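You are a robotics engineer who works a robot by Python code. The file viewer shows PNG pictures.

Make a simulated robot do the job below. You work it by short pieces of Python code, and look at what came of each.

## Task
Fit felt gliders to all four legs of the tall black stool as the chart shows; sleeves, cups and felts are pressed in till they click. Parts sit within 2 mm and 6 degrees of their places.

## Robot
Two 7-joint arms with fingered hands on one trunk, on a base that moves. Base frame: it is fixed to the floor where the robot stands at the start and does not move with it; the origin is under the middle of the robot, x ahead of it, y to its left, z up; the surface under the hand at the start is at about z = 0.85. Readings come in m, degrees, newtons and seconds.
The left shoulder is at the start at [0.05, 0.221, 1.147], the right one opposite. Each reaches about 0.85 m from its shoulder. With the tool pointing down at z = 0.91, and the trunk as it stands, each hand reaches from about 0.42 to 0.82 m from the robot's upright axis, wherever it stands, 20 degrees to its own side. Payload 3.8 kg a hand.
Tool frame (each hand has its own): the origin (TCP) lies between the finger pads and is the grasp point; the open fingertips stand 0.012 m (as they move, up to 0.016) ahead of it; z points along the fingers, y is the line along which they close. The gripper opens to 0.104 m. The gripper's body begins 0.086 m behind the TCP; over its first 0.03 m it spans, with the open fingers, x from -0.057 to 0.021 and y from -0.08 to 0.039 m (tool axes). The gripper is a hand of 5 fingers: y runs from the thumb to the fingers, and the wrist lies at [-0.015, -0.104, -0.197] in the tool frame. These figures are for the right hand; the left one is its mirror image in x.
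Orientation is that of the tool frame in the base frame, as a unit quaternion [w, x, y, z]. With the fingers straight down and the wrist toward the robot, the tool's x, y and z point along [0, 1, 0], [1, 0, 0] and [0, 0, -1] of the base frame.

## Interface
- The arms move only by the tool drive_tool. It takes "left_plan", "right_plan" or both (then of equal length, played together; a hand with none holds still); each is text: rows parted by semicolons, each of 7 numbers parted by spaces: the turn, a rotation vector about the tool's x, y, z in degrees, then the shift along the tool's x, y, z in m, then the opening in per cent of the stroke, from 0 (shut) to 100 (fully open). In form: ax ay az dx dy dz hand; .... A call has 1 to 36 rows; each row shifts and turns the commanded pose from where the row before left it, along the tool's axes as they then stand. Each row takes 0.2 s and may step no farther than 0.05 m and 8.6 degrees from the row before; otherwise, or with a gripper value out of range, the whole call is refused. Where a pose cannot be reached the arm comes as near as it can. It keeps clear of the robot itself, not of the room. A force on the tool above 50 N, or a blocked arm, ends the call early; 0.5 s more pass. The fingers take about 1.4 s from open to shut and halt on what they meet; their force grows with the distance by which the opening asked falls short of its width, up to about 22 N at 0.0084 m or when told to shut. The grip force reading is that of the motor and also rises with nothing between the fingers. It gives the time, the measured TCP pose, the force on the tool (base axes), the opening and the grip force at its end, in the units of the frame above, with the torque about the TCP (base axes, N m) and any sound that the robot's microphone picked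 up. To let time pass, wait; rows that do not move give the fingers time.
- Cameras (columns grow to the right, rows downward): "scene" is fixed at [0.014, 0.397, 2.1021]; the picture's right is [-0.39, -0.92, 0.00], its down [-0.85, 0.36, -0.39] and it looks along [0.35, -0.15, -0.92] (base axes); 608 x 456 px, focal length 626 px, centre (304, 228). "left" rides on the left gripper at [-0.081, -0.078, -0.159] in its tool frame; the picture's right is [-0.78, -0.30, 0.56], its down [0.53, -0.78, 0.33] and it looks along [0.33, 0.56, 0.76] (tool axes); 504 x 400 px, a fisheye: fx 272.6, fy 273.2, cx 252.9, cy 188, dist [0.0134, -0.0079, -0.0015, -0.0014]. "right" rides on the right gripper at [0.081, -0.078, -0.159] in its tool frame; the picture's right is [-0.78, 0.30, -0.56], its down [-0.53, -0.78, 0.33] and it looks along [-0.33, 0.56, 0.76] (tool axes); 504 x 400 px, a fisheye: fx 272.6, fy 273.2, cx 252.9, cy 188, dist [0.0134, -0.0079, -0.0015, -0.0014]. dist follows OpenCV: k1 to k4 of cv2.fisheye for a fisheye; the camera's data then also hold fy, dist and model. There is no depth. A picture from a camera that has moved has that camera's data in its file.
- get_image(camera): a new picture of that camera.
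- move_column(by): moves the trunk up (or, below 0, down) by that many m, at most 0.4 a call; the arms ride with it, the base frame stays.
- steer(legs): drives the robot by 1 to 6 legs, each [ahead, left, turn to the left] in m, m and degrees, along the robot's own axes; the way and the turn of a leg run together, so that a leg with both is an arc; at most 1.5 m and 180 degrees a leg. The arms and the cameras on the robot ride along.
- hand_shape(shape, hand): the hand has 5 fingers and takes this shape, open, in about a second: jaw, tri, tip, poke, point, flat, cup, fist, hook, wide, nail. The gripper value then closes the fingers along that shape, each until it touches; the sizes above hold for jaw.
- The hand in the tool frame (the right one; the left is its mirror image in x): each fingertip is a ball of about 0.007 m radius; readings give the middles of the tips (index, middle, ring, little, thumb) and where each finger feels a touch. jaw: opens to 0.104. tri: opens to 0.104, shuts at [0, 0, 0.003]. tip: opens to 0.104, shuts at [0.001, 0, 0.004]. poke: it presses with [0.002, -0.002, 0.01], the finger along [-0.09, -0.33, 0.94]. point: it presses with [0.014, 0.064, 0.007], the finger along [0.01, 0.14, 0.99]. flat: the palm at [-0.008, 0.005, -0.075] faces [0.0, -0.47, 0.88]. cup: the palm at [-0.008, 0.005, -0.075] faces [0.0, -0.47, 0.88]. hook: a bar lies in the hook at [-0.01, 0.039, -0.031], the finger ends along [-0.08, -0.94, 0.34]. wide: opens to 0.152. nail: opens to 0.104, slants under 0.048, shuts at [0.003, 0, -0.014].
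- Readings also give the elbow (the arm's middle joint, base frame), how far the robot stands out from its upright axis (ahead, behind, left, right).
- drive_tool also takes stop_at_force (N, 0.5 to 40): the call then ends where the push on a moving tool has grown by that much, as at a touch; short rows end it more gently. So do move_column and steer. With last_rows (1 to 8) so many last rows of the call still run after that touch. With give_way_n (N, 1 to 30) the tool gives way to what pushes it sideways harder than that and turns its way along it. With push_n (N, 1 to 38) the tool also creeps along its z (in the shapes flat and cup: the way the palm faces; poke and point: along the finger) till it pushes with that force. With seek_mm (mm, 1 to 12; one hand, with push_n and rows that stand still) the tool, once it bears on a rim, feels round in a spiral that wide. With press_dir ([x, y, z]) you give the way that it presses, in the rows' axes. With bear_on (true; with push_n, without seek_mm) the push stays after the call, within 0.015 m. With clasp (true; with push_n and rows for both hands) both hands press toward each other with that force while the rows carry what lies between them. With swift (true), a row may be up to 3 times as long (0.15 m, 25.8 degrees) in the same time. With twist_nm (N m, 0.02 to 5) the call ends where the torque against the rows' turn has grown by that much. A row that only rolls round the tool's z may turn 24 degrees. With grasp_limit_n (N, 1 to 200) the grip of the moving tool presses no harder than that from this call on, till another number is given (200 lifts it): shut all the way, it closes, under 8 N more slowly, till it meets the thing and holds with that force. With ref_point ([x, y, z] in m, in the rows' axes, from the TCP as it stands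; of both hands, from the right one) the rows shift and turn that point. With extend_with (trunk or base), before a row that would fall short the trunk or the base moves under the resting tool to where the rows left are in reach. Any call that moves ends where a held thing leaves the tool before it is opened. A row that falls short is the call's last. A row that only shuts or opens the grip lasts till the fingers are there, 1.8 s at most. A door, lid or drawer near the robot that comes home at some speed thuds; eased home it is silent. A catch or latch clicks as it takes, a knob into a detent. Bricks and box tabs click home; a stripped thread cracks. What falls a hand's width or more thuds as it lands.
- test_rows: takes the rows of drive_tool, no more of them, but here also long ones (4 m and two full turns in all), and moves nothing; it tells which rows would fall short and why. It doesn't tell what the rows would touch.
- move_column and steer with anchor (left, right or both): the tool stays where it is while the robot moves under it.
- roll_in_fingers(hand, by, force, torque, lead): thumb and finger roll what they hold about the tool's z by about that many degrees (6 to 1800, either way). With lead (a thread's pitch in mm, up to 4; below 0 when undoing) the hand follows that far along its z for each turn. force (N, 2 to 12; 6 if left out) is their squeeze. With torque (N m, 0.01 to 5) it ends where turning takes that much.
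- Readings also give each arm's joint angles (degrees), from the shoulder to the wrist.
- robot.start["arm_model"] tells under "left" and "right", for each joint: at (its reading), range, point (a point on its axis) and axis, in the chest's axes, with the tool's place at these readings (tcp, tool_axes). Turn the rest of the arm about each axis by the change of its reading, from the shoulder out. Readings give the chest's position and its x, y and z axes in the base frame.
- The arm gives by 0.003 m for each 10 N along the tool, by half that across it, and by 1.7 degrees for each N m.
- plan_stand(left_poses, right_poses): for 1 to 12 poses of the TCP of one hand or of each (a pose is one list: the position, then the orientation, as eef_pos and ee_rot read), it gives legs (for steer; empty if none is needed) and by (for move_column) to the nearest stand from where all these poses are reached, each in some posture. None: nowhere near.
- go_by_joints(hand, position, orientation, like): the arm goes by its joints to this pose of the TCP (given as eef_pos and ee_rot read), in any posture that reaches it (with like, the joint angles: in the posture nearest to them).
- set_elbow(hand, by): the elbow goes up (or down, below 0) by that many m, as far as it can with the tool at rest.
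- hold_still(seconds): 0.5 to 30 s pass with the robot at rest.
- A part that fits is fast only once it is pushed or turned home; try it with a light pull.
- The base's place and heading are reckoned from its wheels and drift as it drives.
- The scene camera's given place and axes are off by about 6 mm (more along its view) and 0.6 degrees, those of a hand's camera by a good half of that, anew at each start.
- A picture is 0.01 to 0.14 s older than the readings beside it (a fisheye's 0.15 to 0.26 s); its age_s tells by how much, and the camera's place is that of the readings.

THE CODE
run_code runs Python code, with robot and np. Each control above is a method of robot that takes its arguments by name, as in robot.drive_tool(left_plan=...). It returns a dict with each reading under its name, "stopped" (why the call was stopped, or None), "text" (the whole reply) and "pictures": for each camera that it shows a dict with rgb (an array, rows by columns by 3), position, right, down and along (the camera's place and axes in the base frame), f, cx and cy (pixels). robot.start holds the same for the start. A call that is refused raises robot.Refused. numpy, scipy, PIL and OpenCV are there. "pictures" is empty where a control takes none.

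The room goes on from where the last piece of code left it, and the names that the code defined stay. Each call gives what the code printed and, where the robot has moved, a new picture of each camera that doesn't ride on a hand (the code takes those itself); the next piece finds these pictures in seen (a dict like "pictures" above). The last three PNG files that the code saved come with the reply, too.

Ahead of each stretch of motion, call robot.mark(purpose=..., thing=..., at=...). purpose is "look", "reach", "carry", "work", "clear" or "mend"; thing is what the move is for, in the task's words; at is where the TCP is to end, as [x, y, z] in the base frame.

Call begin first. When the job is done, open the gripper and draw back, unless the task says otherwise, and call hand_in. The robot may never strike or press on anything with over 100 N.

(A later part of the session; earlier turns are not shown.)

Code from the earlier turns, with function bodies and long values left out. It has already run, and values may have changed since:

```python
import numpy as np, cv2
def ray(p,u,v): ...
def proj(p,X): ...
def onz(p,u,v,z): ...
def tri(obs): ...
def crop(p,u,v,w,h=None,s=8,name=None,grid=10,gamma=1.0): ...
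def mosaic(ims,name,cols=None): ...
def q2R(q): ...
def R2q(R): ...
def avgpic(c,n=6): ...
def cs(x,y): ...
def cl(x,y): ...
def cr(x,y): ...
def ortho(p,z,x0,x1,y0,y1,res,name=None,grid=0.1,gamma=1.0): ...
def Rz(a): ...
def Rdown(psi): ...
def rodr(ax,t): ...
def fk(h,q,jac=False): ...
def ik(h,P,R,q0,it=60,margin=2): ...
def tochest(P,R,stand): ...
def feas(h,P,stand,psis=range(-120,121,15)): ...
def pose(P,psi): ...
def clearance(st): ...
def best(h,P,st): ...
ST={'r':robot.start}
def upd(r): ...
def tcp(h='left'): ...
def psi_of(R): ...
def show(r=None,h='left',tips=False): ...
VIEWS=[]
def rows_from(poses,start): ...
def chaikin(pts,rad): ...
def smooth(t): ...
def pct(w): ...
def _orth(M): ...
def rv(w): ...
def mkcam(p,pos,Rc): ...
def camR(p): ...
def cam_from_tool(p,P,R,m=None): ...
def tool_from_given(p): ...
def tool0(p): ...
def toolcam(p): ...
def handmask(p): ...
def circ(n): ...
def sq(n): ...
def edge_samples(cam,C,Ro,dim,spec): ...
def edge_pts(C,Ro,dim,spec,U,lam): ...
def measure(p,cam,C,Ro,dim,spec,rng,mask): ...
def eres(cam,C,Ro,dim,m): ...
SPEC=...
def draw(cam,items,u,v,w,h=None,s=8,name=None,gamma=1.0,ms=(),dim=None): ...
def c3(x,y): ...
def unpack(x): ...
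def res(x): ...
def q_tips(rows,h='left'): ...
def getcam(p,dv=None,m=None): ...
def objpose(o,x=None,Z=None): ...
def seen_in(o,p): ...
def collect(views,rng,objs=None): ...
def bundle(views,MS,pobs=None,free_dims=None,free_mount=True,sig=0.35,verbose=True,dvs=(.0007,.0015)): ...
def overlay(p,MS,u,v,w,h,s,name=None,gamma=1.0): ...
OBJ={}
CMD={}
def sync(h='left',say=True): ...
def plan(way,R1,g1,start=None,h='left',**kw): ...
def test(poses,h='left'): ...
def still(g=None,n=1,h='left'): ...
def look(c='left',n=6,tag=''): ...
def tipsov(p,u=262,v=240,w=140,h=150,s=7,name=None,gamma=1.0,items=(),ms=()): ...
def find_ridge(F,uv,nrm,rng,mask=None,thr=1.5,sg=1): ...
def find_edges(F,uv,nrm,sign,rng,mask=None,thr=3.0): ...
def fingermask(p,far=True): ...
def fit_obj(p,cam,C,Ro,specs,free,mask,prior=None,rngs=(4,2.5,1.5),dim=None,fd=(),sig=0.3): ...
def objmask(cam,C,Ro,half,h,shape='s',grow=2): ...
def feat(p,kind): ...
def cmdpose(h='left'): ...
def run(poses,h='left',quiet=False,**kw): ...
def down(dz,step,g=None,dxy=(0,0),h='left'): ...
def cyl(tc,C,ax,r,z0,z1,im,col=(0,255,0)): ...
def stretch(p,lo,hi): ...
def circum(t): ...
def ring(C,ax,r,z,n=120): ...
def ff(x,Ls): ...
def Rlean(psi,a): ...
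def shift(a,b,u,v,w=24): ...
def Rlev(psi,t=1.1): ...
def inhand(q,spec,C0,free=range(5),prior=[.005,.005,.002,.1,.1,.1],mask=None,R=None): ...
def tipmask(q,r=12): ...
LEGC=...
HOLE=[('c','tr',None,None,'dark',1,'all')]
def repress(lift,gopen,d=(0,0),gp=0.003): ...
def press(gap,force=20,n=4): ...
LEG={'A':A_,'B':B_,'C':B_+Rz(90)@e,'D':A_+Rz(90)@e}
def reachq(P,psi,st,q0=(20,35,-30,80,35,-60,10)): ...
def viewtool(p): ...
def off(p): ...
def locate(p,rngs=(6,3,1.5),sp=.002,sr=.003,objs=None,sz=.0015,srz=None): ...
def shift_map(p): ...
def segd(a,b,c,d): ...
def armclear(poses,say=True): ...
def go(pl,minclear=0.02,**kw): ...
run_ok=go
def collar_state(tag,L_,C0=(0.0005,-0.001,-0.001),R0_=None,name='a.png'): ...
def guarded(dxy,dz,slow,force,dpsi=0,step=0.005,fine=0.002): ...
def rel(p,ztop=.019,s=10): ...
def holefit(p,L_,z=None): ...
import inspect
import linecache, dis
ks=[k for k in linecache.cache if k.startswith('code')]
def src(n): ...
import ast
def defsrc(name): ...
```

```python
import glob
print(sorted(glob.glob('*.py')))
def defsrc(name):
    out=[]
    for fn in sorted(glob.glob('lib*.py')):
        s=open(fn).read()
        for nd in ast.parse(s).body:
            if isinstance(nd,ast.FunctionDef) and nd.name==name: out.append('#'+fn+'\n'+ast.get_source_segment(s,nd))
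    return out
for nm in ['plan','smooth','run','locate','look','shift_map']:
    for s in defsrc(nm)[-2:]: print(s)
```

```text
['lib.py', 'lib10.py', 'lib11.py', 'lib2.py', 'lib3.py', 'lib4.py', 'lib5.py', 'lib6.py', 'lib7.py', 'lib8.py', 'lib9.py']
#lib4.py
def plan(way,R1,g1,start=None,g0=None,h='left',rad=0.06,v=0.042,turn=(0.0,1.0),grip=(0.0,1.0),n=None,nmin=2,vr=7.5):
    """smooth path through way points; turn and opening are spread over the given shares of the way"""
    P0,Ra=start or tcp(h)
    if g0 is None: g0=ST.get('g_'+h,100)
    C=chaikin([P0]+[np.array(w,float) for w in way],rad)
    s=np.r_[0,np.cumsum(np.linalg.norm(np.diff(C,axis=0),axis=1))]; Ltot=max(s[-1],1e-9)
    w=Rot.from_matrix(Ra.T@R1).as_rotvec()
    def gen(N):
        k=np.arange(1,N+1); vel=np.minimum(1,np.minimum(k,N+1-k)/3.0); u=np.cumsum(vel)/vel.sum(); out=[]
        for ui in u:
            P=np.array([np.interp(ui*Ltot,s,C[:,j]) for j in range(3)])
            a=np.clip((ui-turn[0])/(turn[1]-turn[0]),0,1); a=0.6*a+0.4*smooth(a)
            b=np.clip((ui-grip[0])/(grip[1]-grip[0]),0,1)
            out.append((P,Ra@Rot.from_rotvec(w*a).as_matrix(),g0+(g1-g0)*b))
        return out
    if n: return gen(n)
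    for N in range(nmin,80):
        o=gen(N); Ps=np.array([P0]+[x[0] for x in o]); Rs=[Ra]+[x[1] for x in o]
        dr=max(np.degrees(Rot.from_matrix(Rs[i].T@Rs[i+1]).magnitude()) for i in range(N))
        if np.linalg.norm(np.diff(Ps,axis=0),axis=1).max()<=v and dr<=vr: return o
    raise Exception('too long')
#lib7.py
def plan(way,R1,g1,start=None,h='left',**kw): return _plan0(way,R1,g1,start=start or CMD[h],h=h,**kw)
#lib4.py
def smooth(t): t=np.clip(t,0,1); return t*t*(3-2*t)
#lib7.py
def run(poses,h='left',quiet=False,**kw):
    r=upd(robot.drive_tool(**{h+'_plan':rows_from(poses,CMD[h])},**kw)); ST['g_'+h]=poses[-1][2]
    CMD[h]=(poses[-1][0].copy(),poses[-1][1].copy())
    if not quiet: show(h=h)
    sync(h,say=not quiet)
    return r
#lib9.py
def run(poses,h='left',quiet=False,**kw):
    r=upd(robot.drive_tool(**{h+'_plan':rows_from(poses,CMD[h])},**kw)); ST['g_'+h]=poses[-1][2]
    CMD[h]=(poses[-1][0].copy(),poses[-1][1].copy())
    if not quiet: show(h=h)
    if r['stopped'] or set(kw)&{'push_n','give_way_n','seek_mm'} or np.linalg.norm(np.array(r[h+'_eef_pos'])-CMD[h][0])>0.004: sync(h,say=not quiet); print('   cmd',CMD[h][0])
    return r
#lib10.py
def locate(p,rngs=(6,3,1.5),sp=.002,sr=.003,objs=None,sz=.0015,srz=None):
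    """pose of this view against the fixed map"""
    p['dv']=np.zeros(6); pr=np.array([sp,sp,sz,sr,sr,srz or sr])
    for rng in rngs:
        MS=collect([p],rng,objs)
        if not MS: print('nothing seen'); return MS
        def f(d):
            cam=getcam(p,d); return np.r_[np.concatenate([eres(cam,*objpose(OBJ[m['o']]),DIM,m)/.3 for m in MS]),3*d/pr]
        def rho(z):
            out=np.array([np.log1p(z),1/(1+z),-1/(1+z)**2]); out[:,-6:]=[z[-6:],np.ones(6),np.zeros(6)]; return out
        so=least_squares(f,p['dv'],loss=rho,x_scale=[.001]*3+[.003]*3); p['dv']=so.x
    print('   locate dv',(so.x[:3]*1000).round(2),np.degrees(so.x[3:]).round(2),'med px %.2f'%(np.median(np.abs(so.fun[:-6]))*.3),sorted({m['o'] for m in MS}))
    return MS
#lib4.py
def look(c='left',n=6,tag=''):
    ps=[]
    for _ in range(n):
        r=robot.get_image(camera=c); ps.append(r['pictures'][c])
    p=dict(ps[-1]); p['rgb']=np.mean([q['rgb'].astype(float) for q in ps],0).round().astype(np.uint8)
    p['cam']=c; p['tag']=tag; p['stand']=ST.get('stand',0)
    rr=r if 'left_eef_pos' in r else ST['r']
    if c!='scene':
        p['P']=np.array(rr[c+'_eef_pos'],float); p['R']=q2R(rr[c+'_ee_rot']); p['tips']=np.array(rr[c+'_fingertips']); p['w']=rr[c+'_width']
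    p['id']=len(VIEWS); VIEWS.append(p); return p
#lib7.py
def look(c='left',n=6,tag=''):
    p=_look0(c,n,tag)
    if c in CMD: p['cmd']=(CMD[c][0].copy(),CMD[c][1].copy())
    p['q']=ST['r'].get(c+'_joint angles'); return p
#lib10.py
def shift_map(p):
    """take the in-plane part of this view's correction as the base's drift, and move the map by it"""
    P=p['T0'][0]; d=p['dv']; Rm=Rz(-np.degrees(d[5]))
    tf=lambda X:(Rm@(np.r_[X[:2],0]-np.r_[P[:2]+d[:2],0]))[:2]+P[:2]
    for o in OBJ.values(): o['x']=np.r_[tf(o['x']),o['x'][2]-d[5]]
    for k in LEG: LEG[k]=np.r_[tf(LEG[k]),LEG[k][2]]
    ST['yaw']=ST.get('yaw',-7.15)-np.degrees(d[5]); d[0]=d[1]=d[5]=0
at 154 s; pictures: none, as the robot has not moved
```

```python
LEG['C']=np.array([.4724,.7937,.999])
robot.mark(purpose='clear',thing='brass collar',at=[0.4714,0.7912,1.04])
P_,R_=CMD['left']; g_=pct(0.049)
pl=[(P_+[0,0,.002],R_,g_),(P_+[0,0,.0035],R_,g_),(P_+[0,0,.0035],R_,g_)]
pl+=plan([P_+[0,0,.047]],R_,g_,start=pl[-1][:2],g0=g_,v=0.02); pl+=[pl[-1]]*2
run(pl,grasp_limit_n=200)
p=look('left',10,'collar C done'); cam=getcam(p); print(off(p)*1000)
h=holefit(p,LEG['C']); print(h['C'],h['med'])
g=fit_obj(p,cam,LEG['C'],Rz(-7.15),LEGC,(0,1,2,5),fingermask(p),rngs=(3,2,1.5)); print(g['C'],g['med'],g['n'],np.degrees(g['x'][5]))
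draw(cam,[(h['C'],Rz(-7.15),HOLE),(g['C'],g['R'],LEGC)],280,240,110,100,9,'a.png',gamma=.75)
```

```text
t 156.1 P [0.4717 0.7915 1.0399] psi -7.13 z [-0.0013  0.0015] F [-0.4, -0.2, -0.3] T [0.02, -0.01, -0.01] w 0.0492 g 0.0 stop None
    q [-8.3, 70.0, 44.7, 51.0, 83.2, -79.7, -55.5] elb [0.1724, 0.5585, 1.1928]
     left_mean force [-0.29, -0.51, -0.08]
     right_mean force [-0.11, -0.07, 0.01]
     left joints allow a turn about the tool's z of [10.0, -160.0]
[-0.2771 -0.1057 -0.9094]
[0.472  0.7933 0.999 ] 0.11117776864981337
[0.4714 0.7932 0.9981] 0.10392360334877919 33 -0.03408240586352425
at 156 s; pictures: scene, a.png
```

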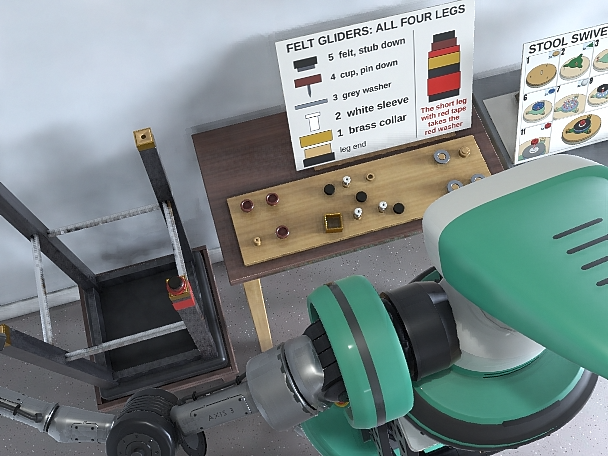

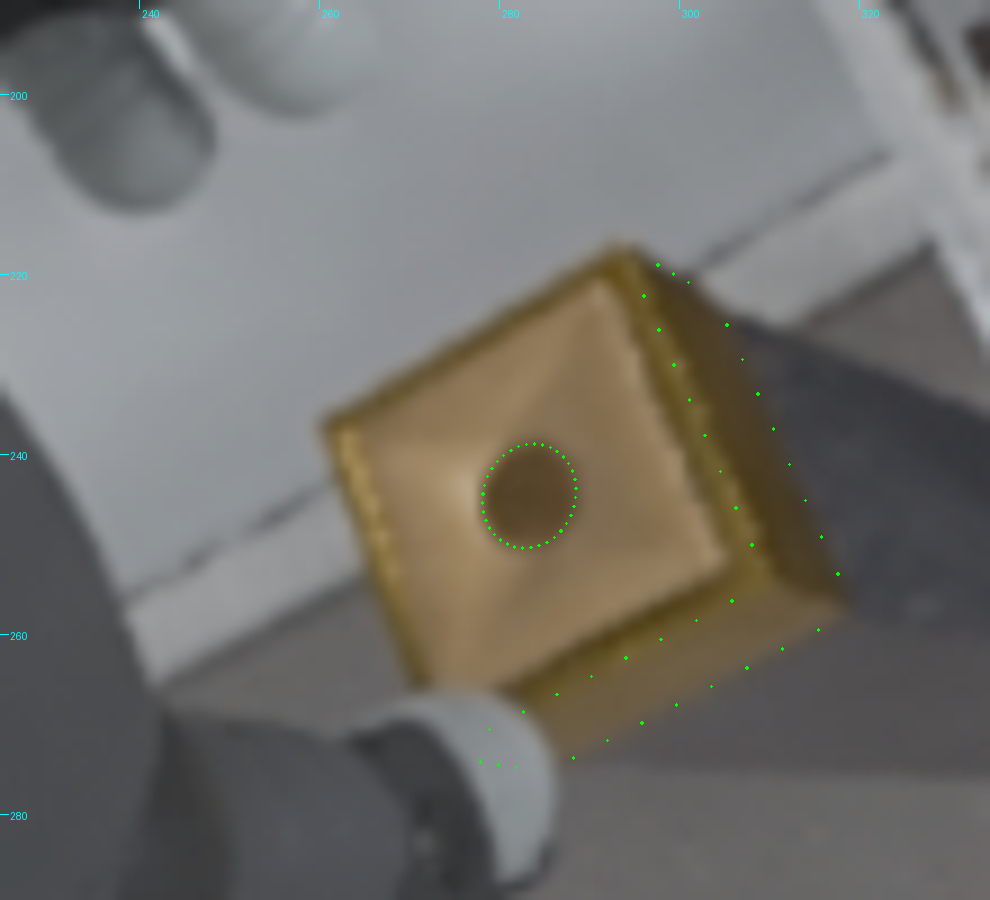

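```python
LEG['C']=np.array([.472,.7934,.9985])
V={p['id']:p for p in VIEWS}
for i in (15,16,17,18):
    q=V[i]; print(i,q['tag'],q['P'],viewtool(q)[0],q['w'],q['tips'][[0,1,4]].tolist())
S1=(0.1118,0.0585,-4.0)
for nm,P in [('sl4',[.4659,.0087,.888]),('sl1',[.5527,.0543,.888]),('C',[.472,.7934,1.01]),('A',[.7565,.4239,1.01]),('w1',[.5249,-.1681,.865]),('w3',[.4383,-.214,.865])]:
    for psi in (-75,-60,-45,-30,-15,0,15,30,45):
        print(nm,psi,*reachq(np.array(P),psi,S1)[:2])
```

```text
15 over sl2 [ 0.5477 -0.0024  0.9259] [ 0.5468 -0.002   0.9261] 0.0309 [[-0.0095, 0.0228, 0.0043], [0.0092, 0.0248, 0.0041], [0.0002, -0.024, 0.0034]]
16 at sl2 [ 0.5451 -0.002   0.8861] [ 0.5448 -0.0021  0.8861] 0.0309 [[-0.0095, 0.0228, 0.0043], [0.0092, 0.0248, 0.0041], [0.0002, -0.024, 0.0034]]
17 grip sl2 [ 0.5454 -0.0021  0.8858] [ 0.5439 -0.0011  0.8854] 0.0073 [[-0.0086, 0.0071, 0.0031], [0.0081, 0.0089, 0.0043], [-0.0001, -0.0132, 0.0031]]
18 sl over B [0.4303 0.4666 1.0313] [0.4294 0.4668 1.0311] 0.0019 [[-0.0083, 0.0032, 0.0029], [0.0104, 0.0071, 0.0031], [-0.0002, -0.0081, 0.0019]]
sl4 -75 True [ 23.  27. -49. 112.  45. -68. -17.]
sl4 -60 True [ 19.  26. -49. 116.  31. -69.   0.]
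sl4 -45 True [ 15.  23. -49. 119.  17. -72.  16.]
sl4 -30 True [ 13.  20. -51. 119.   3. -78.  31.]
sl4 -15 True [ 11.  15. -52. 118.  -9. -85.  44.]
sl4 0 True [ 11.  10. -54. 115. -18. -92.  56.]
sl4 15 True [  11.    4.  -54.  111.  -26. -100.   66.]
sl4 30 True [  11.   -1.  -54.  105.  -32. -108.   77.]
sl4 45 True [  10.   -9.  -51.   99.  -39. -113.   85.]
sl1 -75 True [ 31.  28. -44.  98.  58. -67. -30.]
sl1 -60 True [ 27.  28. -43. 103.  45. -66. -12.]
sl1 -45 True [ 23.  26. -42. 107.  30. -67.   6.]
sl1 -30 True [ 21.  23. -43. 110.  17. -72.  23.]
sl1 -15 True [ 19.  19. -44. 110.   4. -78.  38.]
sl1 0 True [ 19.  14. -45. 108.  -6. -86.  50.]
sl1 15 True [ 19.   9. -45. 105. -15. -94.  62.]
sl1 30 True [  20.    3.  -45.   99.  -22. -101.   72.]
sl1 45 True [  21.   -3.  -44.   93.  -27. -108.   83.]
C -75 False [  78.   67.  -16.    4.   53. -107. -136.]
C -60 False [  80.   68.  -16.    4.   57. -100. -125.]
C -45 False [  49.   72.   -5.   18.   80.  -96. -104.]
C -30 False [ 57.  73. -24.  11.  93. -88. -95.]
C -15 True [ -9.  81.  16.  38. 116. -72. -72.]
C 0 True [-28.  72.  46.  54.  96. -66. -49.]
C 15 True [-34.  67.  53.  66.  83. -61. -26.]
C 30 True [-37.  64.  55.  74.  69. -59.  -3.]
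C 45 True [-36.  64.  53.  79.  56. -62.  19.]
A -75 False [ 84.  28. -31.   4.  70. -89. -99.]
A -60 False [ 79.  30. -31.  11.  73. -82. -83.]
A -45 True [ 61.  39. -26.  44.  72. -77. -55.]
A -30 True [ 53.  42. -23.  58.  65. -71. -34.]
A -15 True [ 48.  43. -21.  67.  55. -69. -13.]
A 0 True [ 45.  42. -20.  73.  43. -70.   7.]
A 15 True [ 45.  40. -21.  75.  31. -74.  25.]
A 30 True [ 45.  36. -20.  75.  19. -81.  39.]
A 45 True [ 48.  32. -21.  72.   9. -88.  52.]
w1 -75 True [ 40.  -5. -58.  70.  40. -60. -18.]
w1 -60 True [ 36.  -6. -58.  74.  25. -61.   2.]
w1 -45 True [ 33.  -7. -58.  76.  10. -64.  20.]
w1 -30 True [ 31. -11. -58.  76.  -2. -69.  36.]
w1 -15 True [ 29. -15. -58.  72. -13. -75.  51.]
w1 0 True [ 29. -21. -57.  66. -21. -81.  65.]
w1 15 True [ 46. -21. -76.  57.   1. -90.  92.]
w1 30 False [ 58. -21. -90.  55.  23. -93. 113.]
w1 45 False [ 63. -21. -95.  51.  35. -98. 129.]
w3 -75 True [ 33.  -9. -64.  77.  28. -62.  -6.]
w3 -60 True [ 29. -10. -64.  80.  13. -64.  12.]
w3 -45 True [ 26. -13. -65.  80.  -0. -68.  28.]
w3 -30 True [ 23. -17. -65.  78. -12. -74.  43.]
w3 -15 True [ 23. -21. -66.  73. -20. -80.  59.]
w3 0 False [ 48. -21. -90.  67.   9. -89.  93.]
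w3 15 False [ 56. -21. -98.  65.  23. -95. 112.]
w3 30 False [  53.  -21.  -94.   63.   21. -102.  122.]
w3 45 False [  48.  -21.  -87.   62.   19. -109.  131.]
at 156 s; pictures: none, as the robot has not moved
```

```python
C,_=objpose(OBJ['sl4'])
robot.mark(purpose='reach',thing='white sleeve',at=[C[0],C[1],0.889])
P_=CMD['left'][0]
pl=plan([[P_[0]+.003,P_[1]-.01,1.08],[0.55,0.60,1.085],[0.55,0.32,1.075],[C[0]+.005,C[1]+.02,1.01],[C[0],C[1],0.918]],Rdown(-30),pct(0.032),rad=[0.03,0.1,0.1,0.06],turn=(0.3,0.9),grip=(0.1,0.5)); pl+=[pl[-1]]*2
print(len(pl))
run_ok(pl)
p=look('left',8,'over sl4'); print(off(p)*1000)
MS=locate(p); print(off(p)*1000)
cam=getcam(p); f=fit_obj(p,cam,C,np.eye(3),SPEC['s'],(0,1),fingermask(p),rngs=(4,2,1.5)); print(C,f['C'],f['med'],f['n'])
overlay(p,MS,300,230,330,260,4,'a.png'); draw(cam,[(f['C'],f['R'],SPEC['s'])],275,240,100,100,9,'b.png')
```

```text
26
   arm clearance (np.float64(0.053), 'B elbow', 19) end q [ 31.  28. -64. 122.  13. -80.  46.] elbow [0.295 0.383 1.046]
t 161.4 P [0.4678 0.0067 0.9168] psi -30.25 z [0.0017 0.001 ] F [0.5, 0.4, 0.5] T [0.0, -0.01, -0.01] w 0.0327 g 0.2 stop None
    q [29.4, 27.6, -62.5, 122.3, 12.5, -80.4, 44.5] elb [0.2928, 0.3812, 1.0416]
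     left_mean force [0.15, 0.06, 0.29]
     right_mean force [-0.42, 0.7, -0.16]
     left joints allow a turn about the tool's z of [230.0, -70.0]
[ 1.2399 -1.2452 -2.1791]
   locate dv [-0.07  0.48 -1.19] [-0.1   0.04  0.1 ] med px 0.17 ['c4', 'f3', 'k3', 'sl4', 'w1', 'w2', 'w3']
[ 1.1739 -0.7687 -3.369 ]
[0.4659 0.0087 0.8862] [0.4659 0.0088 0.8862] 0.32553846828753596 51
at 161 s; pictures: scene, a.png, b.png
```

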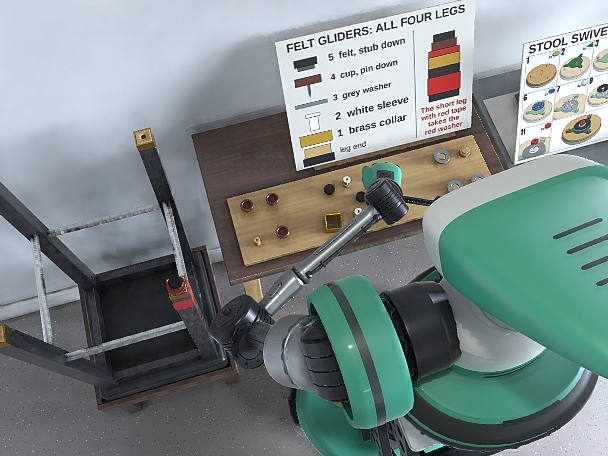

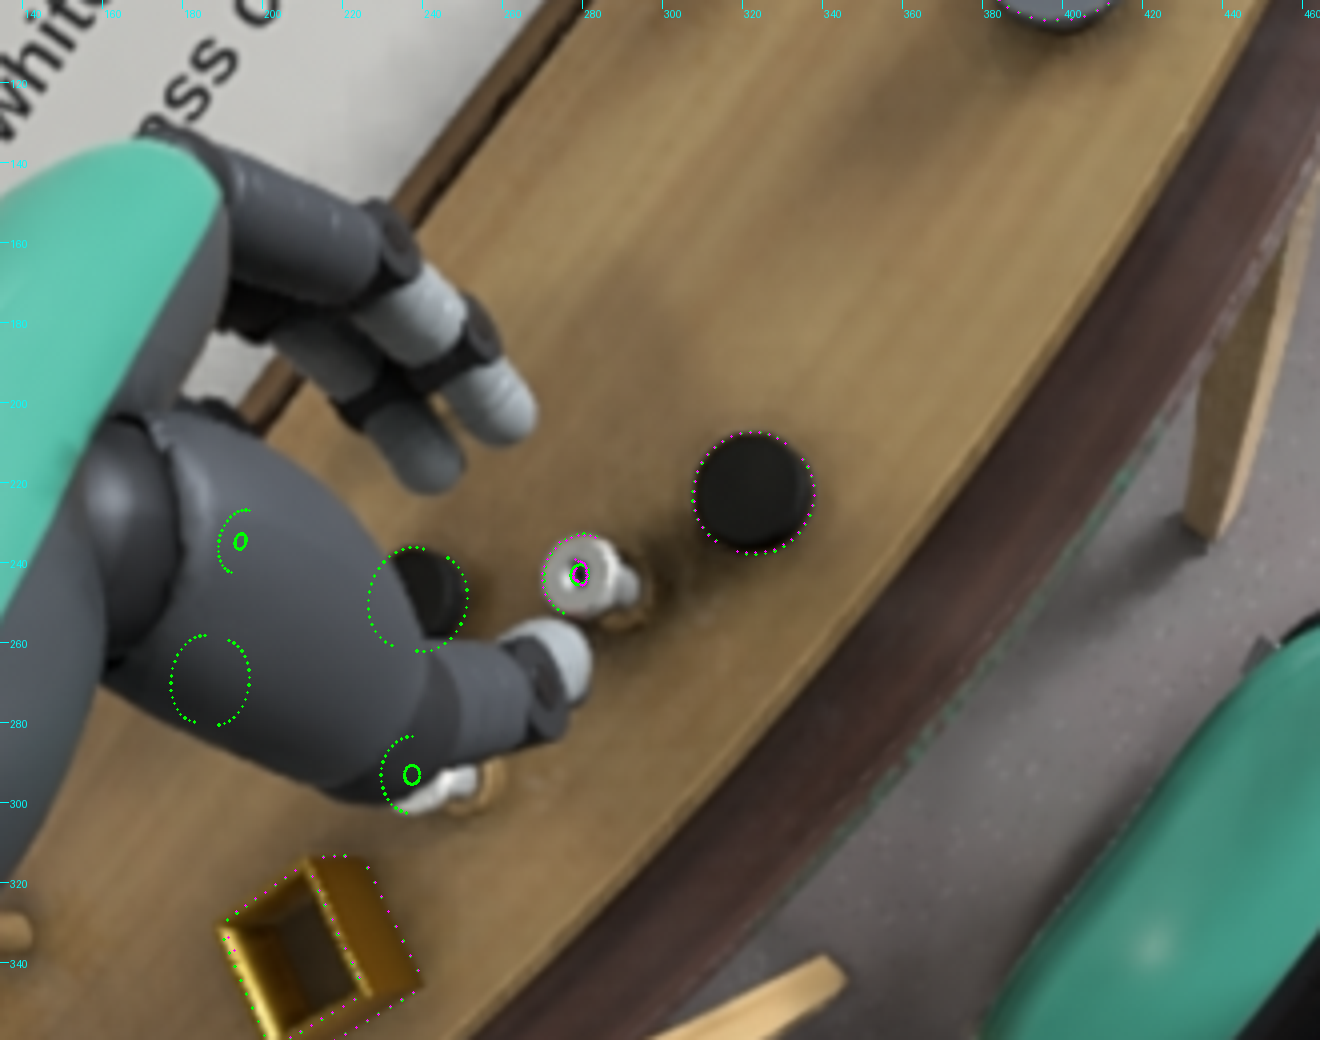

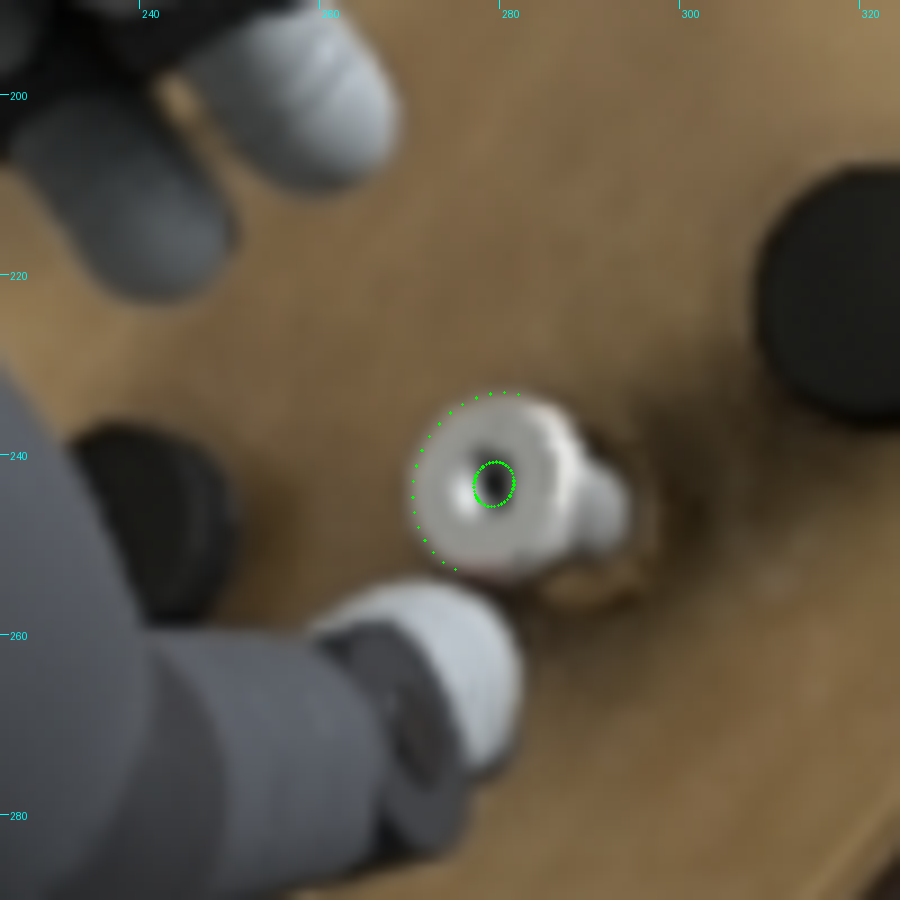

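```python
print(p['P'],viewtool(p)[0],p['cmd'][0])
Rn=CMD['left'][1]
tv=np.array([C[0],C[1],0.888])-Rn@[0,.0016,0]
tgt=tv-off(p)*[.8,.8,.9]; print(tv,tgt)
pl=plan([tgt],Rn,pct(0.030),v=0.012); pl+=[pl[-1]]*2
run(pl)
p=look('left',10,'at sl4'); print(p['P'],off(p)*1000); MS=locate(p); print(off(p)*1000); Pv,Rv=viewtool(p); print(Pv)
cam=getcam(p); f=fit_obj(p,cam,C,np.eye(3),SPEC['s'],(0,1),fingermask(p),rngs=(4,2,1.5)); print(C,f['C'],f['med'],f['n'],'in tool',Rv.T@(f['C']-Pv)*1000)
print(p['tips'][[0,1,4]])
tipsov(p,262,238,80,80,12,'a.png',items=[(Rv.T@(f['C']-Pv),Rv.T,SPEC['s'])])
```

```text
[0.4678 0.0067 0.9168] [0.4671 0.0079 0.9146] [0.4659 0.0087 0.918 ]
[0.4645 0.0095 0.888 ] [0.4636 0.0101 0.891 ]
t 162.7 P [0.4642 0.0083 0.8892] psi -30.15 z [ 0.001  -0.0017] F [0.8, -0.8, -0.3] T [0.0, -0.05, 0.0] w 0.0296 g 0.1 stop None
    q [28.0, 28.6, -64.6, 119.8, 10.2, -76.2, 45.8] elb [0.2851, 0.3867, 1.0388]
     left_mean force [0.44, -0.07, -0.08]
     right_mean force [0.06, 0.05, 0.31]
     left joints allow a turn about the tool's z of [220.0, -80.0]
[0.4642 0.0083 0.8892] [ 0.5904 -1.2059 -2.5524]
   locate dv [-0.01  0.87 -1.4 ] [-0.06  0.03  0.08] med px 0.16 ['c4', 'f3', 'k3', 'sl4', 'w1', 'w2', 'w3']
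[ 0.5802 -0.3384 -3.9531]
[0.4642 0.0097 0.8871]
[0.4659 0.0087 0.8862] [0.4659 0.0086 0.8862] 0.45511463391314866 55 in tool [-0.0674  2.071   0.8955]
[[-0.0082  0.0223  0.0042]
 [ 0.0084  0.0223  0.0034]
 [-0.0002 -0.0231  0.0023]]
at 163 s; pictures: scene, a.png
```

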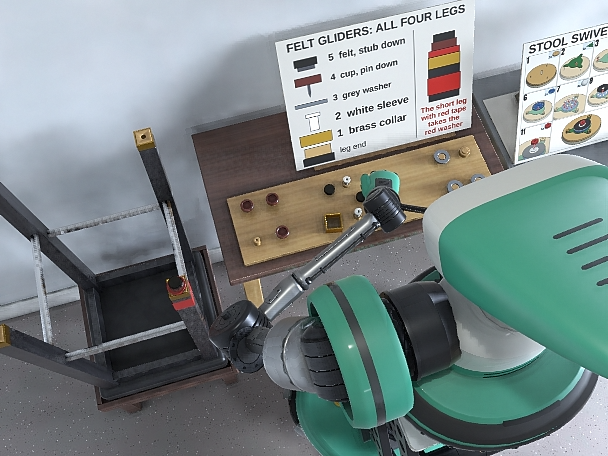

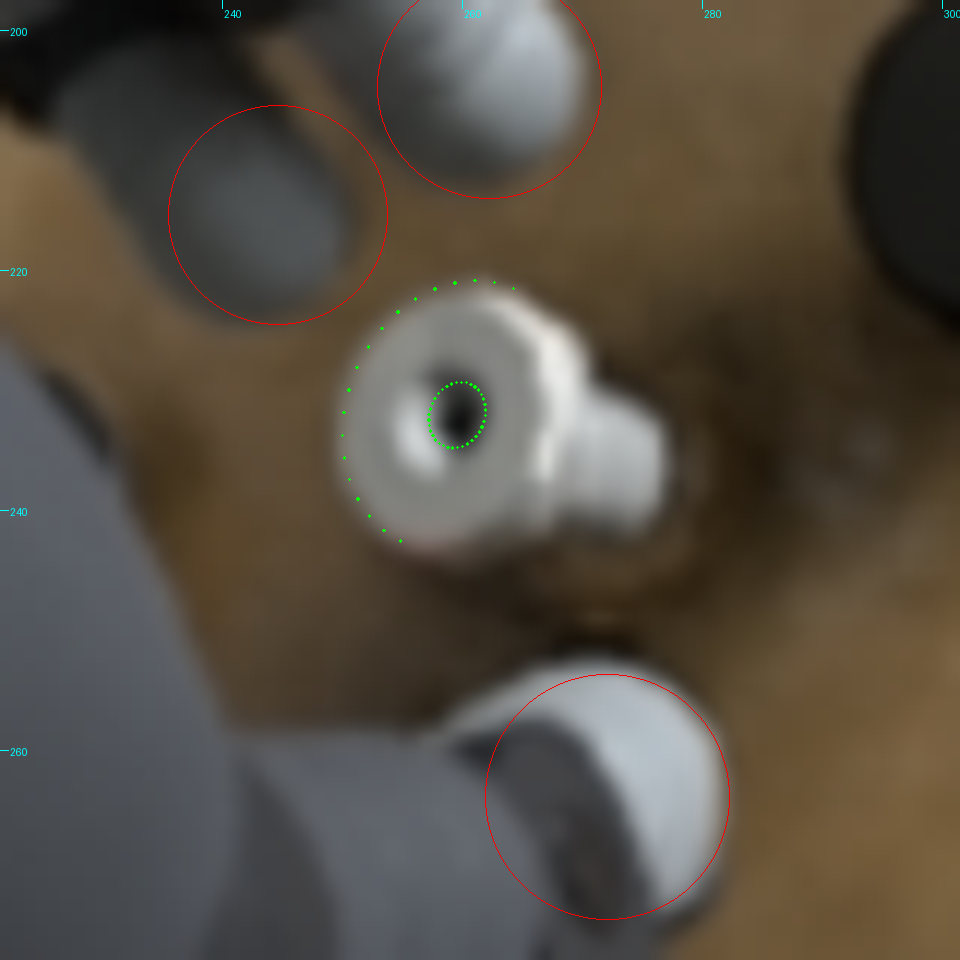

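```python
P_,R_=CMD['left']; P2=P_+[0,0,.0012]
run([(P2,R_,pct(.024)),(P2,R_,0)],grasp_limit_n=10)
p=look('left',10,'grip sl4'); print(p['P'],off(p)*1000); MS=locate(p,objs=['c4','f3','k3','w1','w2','w3']); Pv,Rv=viewtool(p); print(Pv)
print(p['tips'][[0,1,4]],circum(p['tips'][[0,1,4]]),ST['r'].get('left_finger_force'))
G,rg=circum(p['tips'][[0,1,4]])
f=inhand(p,SPEC['s'],[G[0],G[1],.002],free=(0,1),mask=fingermask(p)); print(f['C']*1000,f['med'],f['n'])
tipsov(p,262,238,80,80,12,'a.png',items=[(f['C'],f['R'],SPEC['s'])])
```

```text
t 164.4 P [0.464  0.0092 0.8906] psi -30.25 z [ 0.001  -0.0017] F [-1.0, 0.5, 2.8] T [0.01, 0.02, 0.0] w 0.0075 g 9.5 stop None
    q [28.1, 28.6, -64.5, 120.1, 10.4, -76.6, 45.7] elb [0.283, 0.3841, 1.0391]
     left_touch [[-0.0055, 0.0039, 0.0055], [0.0052, 0.0067, 0.0052], None, None, [0.0, -0.007, 0.0062]]
     left joints allow a turn about the tool's z of [220.0, -80.0]
[0.464  0.0092 0.8906] [-0.1487 -0.7968 -1.8371]
   locate dv [ 0.53 -0.05 -0.74] [-0.09 -0.    0.13] med px 0.15 ['c4', 'f3', 'k3', 'w1', 'w2', 'w3']
[0.464  0.0092 0.8897]
[[-0.0087  0.0061  0.0031]
 [ 0.0086  0.0113  0.0029]
 [ 0.0002 -0.0106  0.003 ]] (array([0.0022, 0.0012, 0.003 ]), np.float64(0.01196074040113932)) 9.5
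[-0.768   0.6878  2.    ] 0.035366161531520265 3
at 164 s; pictures: scene, a.png
```

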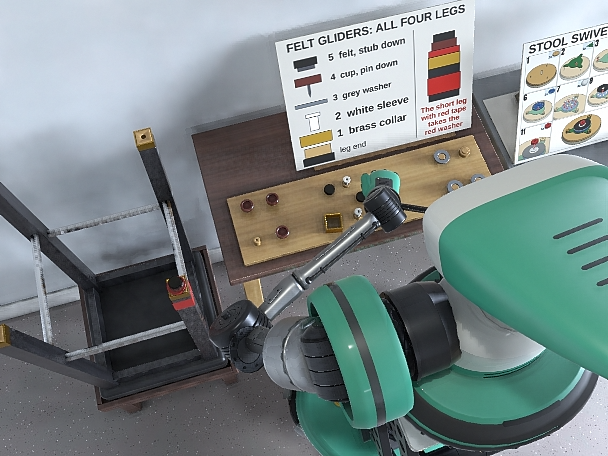

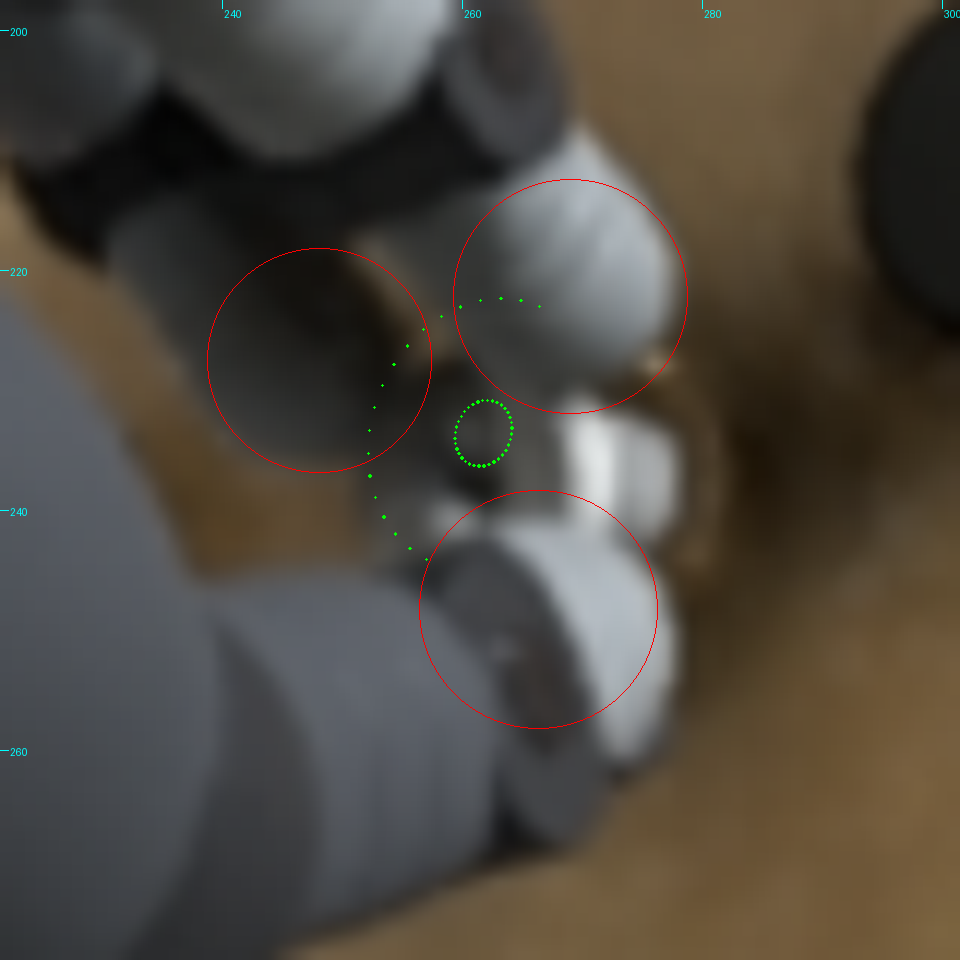

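```python
robot.mark(purpose='mend',thing='white sleeve',at=[0.464,0.009,0.887])
P_,R_=CMD['left']; P2=P_+[0,0,-.0036]; g_=pct(.020)
run([(P_,R_,g_),(P_+[0,0,-.002],R_,g_),(P2,R_,g_),(P2,R_,g_),(P2,R_,0)],grasp_limit_n=8)
p=look('left',10,'grip2 sl4'); print(p['P'],off(p)*1000); MS=locate(p,objs=['c4','f3','k3','w1','w2','w3']); Pv,Rv=viewtool(p); print(Pv)
print(p['tips'][[0,1,4]],circum(p['tips'][[0,1,4]]),ST['r'].get('left_finger_force'))
tipsov(p,262,238,80,80,12,'a.png')
```

```text
t 167.0 P [0.4628 0.0099 0.8886] psi -30.25 z [ 0.0027 -0.0007] F [0.6, 0.2, 0.0] T [0.01, 0.02, -0.02] w 0.0086 g 3.0 stop None
    q [27.7, 28.8, -64.7, 119.9, 10.0, -76.0, 45.8] elb [0.282, 0.3861, 1.0377]
     left_mean force [0.29, 0.15, 0.18]
     left_touch [[-0.0038, 0.0031, 0.004], None, None, None, [-0.0001, -0.0086, 0.0029]]
     right_mean force [-0.18, 0.16, 0.04]
     left joints allow a turn about the tool's z of [220.0, -80.0]
[0.4628 0.0099 0.8886] [-0.5486  0.3036 -0.9114]
   locate dv [ 0.34 -0.1  -2.15] [-0.09  0.02  0.12] med px 0.15 ['c4', 'f3', 'k3', 'w1', 'w2', 'w3']
[0.4634 0.0103 0.8856]
[[-0.0087  0.0061  0.0031]
 [ 0.0085  0.0123  0.0037]
 [ 0.0001 -0.0164  0.003 ]] (array([ 0.0039, -0.0019,  0.0033]), np.float64(0.014957398941956999)) 3.0
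at 167 s; pictures: scene, a.png
```

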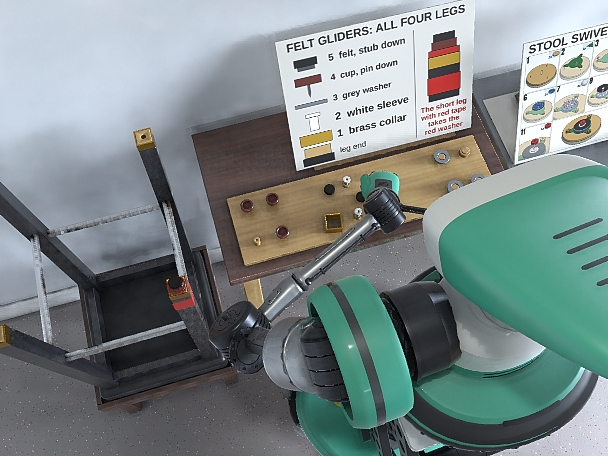

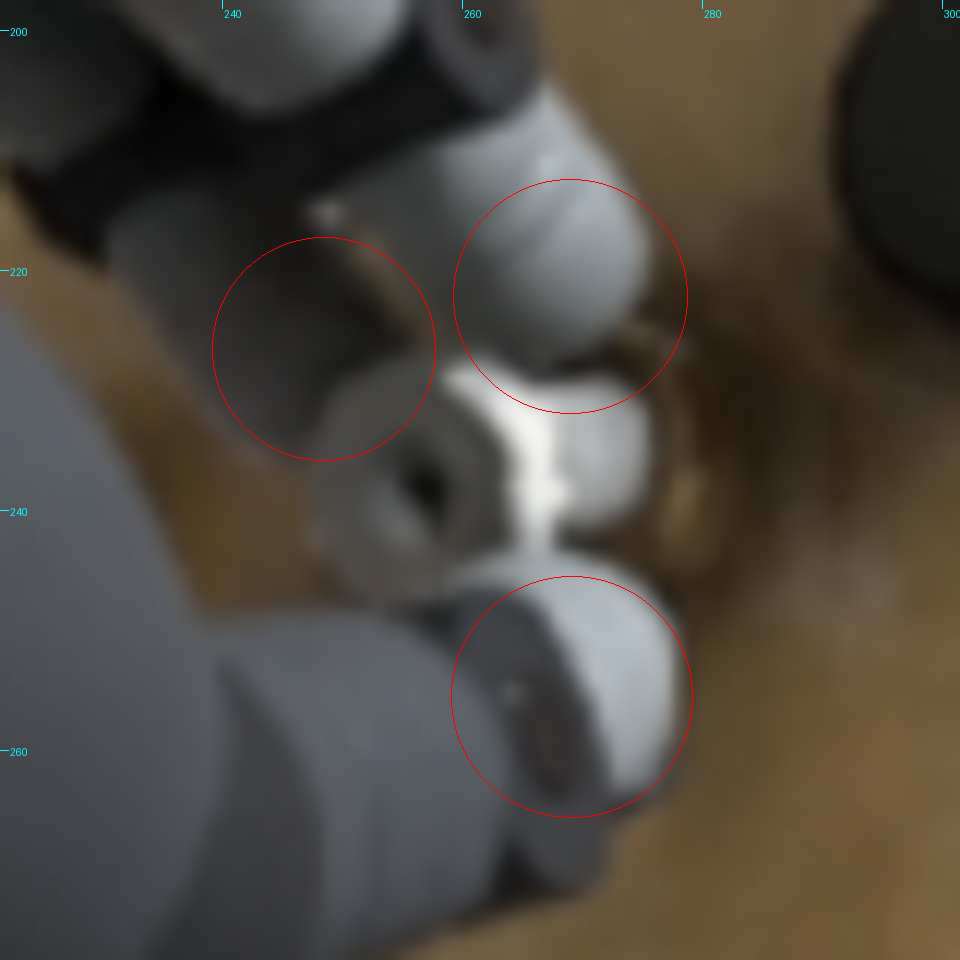

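```python
run(still(0),grasp_limit_n=12)
p=look('left',10,'grip3 sl4'); print(p['P'],off(p)*1000)
print(p['tips'][[0,1,4]],circum(p['tips'][[0,1,4]]),ST['r'].get('left_finger_force'))
tipsov(p,262,238,80,80,12,'a.png')
```

```text
t 167.7 P [0.4629 0.01   0.8885] psi -30.16 z [ 0.0027 -0.0007] F [0.5, 0.8, -0.3] T [-0.01, 0.0, 0.02] w 0.0074 g 8.4 stop None
    q [27.7, 28.8, -64.7, 119.8, 10.0, -75.9, 45.8] elb [0.282, 0.3861, 1.0377]
     left_mean force [0.19, 0.16, 0.54]
     left_touch [[-0.005, 0.0029, 0.0037], [0.0044, 0.0078, 0.0028], None, None, [0.0001, -0.0082, 0.0024]]
     right_mean force [-0.04, 0.06, 0.44]
     left joints allow a turn about the tool's z of [220.0, -80.0]
[0.4629 0.01   0.8885] [-0.3982  0.3747 -1.007 ]
[[-0.0087  0.0061  0.0031]
 [ 0.0078  0.0112  0.0044]
 [ 0.0005 -0.0129  0.003 ]] (array([ 0.0023, -0.0003,  0.0035]), np.float64(0.012735898467277709)) 8.4
at 168 s; pictures: scene, a.png
```

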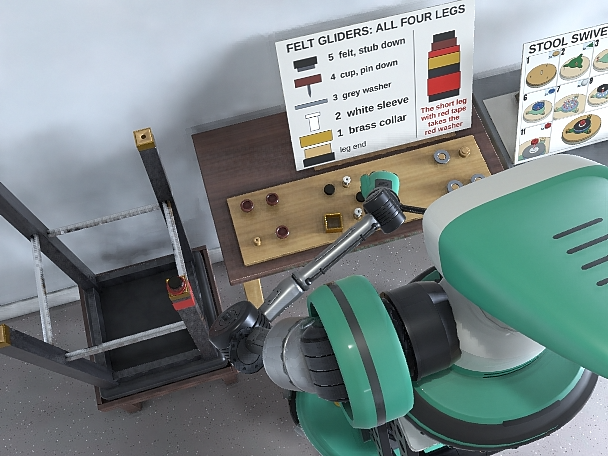

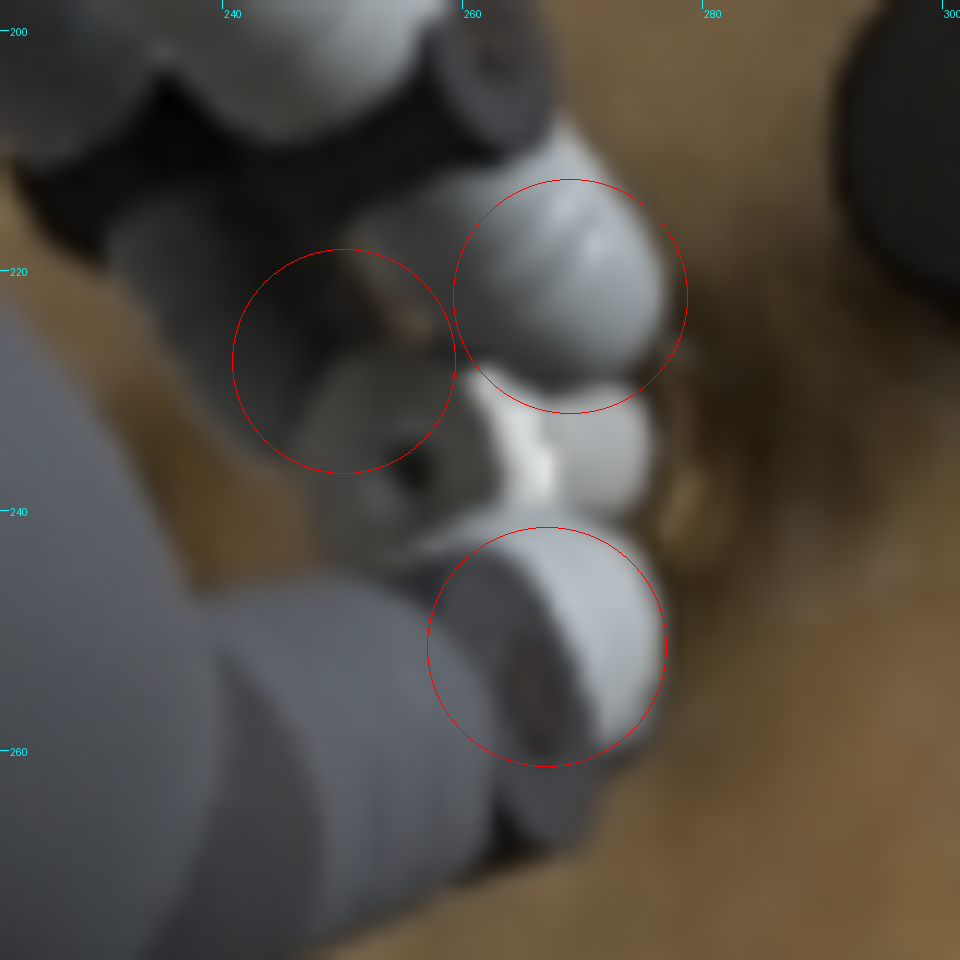

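```python
OBJ['sl4']['to']=len(VIEWS)-4
L_=LEG['C']
robot.mark(purpose='carry',thing='white sleeve',at=[L_[0],L_[1],1.012])
P_=CMD['left'][0]; Rn=Rdown(15)
pl=down(-0.014,0.007)
tg=np.array([L_[0],L_[1],1.034])-Rn@[0,.0015,0]
pl+=plan([[P_[0],P_[1],0.99],[0.55,0.32,1.085],[0.55,0.62,1.09],[tg[0],tg[1],1.08],tg],Rn,0,start=pl[-1][:2],rad=[0.06,0.1,0.1,0.03],turn=(0.1,0.8)); pl+=[pl[-1]]*2
print(len(pl))
run_ok(pl,grasp_limit_n=9)
p=look('left',12,'sl over C'); print(p['P'],off(p)*1000); cam=getcam(p)
print(p['tips'][[0,1,4]],circum(p['tips'][[0,1,4]]),ST['r'].get('left_finger_force'))
h=holefit(p,L_); print(h['C'],h['med'],h['n'])
im=draw(cam,[(h['C'],Rz(-7.15),HOLE+LEGC)],272,240,80,80,12,'a.png',gamma=.8)
```

```text
29
   arm clearance (np.float64(0.055), 'B elbow', 5) end q [-18.  63.  54.  67.  69. -72. -27.] elbow [0.142 0.549 1.163]
t 173.6 P [0.469  0.7928 1.0362] psi 14.95 z [-0.0004  0.0028] F [0.2, 0.5, 0.0] T [0.0, -0.01, -0.02] w 0.0056 g 6.9 stop None
    q [-14.7, 60.8, 54.8, 67.9, 65.7, -74.6, -27.8] elb [0.1456, 0.5477, 1.1508]
     left_mean force [0.05, 0.11, -0.3]
     left_touch [[-0.0044, 0.0039, 0.0022], [0.0057, 0.0068, 0.0031], None, None, [0.0, -0.0067, 0.0021]]
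     right_mean force [0.2, 0.53, -0.15]
     left joints allow a turn about the tool's z of [30.0, -140.0]
[0.469  0.7928 1.0362] [-2.0414 -0.2351  1.5503]
[[-0.0088  0.006   0.0041]
 [ 0.0083  0.01    0.0028]
 [ 0.0005 -0.0129  0.003 ]] (array([ 0.0017, -0.0005,  0.0033]), np.float64(0.012415863341170633)) 6.9
[0.4722 0.7937 0.9985] 0.1525062891911374 36
at 174 s; pictures: scene, a.png
```

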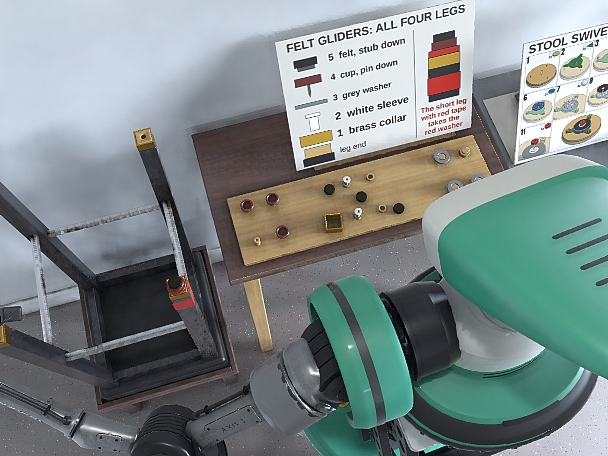

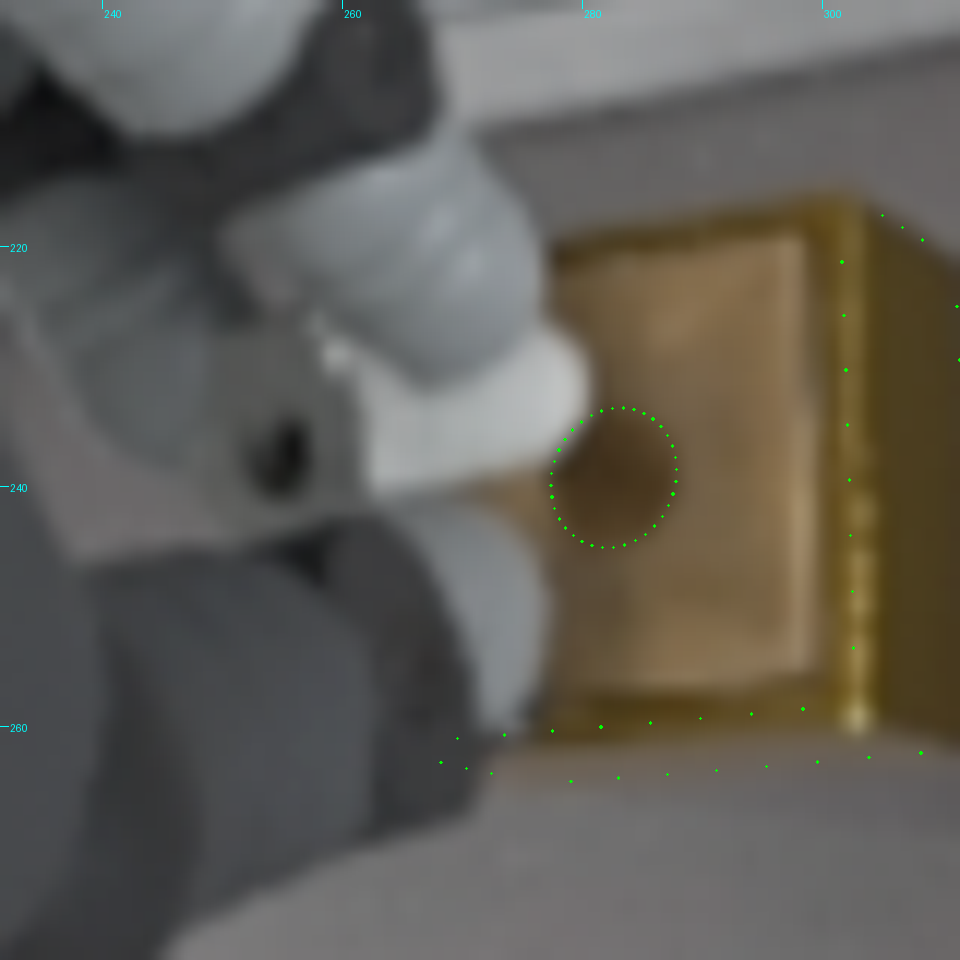

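```python
V={p['id']:p for p in VIEWS}
p=look('left',30,'sl over C b'); tc=toolcam(p)
q=[v for v in VIEWS if v['tag']=='at sl4'][0]
a=crop(stretch(p,40,130),262,234,46,34,s=20,grid=5); b=crop(stretch(p,80,200),262,234,46,34,s=20,grid=5)
c=crop(q,264,234,46,34,s=20,grid=5); tq=toolcam(q)
Ct=np.array([0,0,0.]); o,d=ray(tq,259.2,232.2); 
for zt in (.001,.003):
    Ct=o+d*(zt-o[2])/d[2]; print(zt,Ct*1000)
e=crop(q,264,234,46,34,s=20,grid=5)
cyl(tq,Ct,[0,0,1],.008,0,.004,e); cyl(tq,Ct,[0,0,1],.0045,.018,.024,e,(255,0,0))
mosaic([a,b,c,e],'a.png',2)
```

```text
0.001 [0.3053 2.2091 1.    ]
0.003 [1.2753 3.2344 3.    ]
at 174 s; pictures: a.png
```

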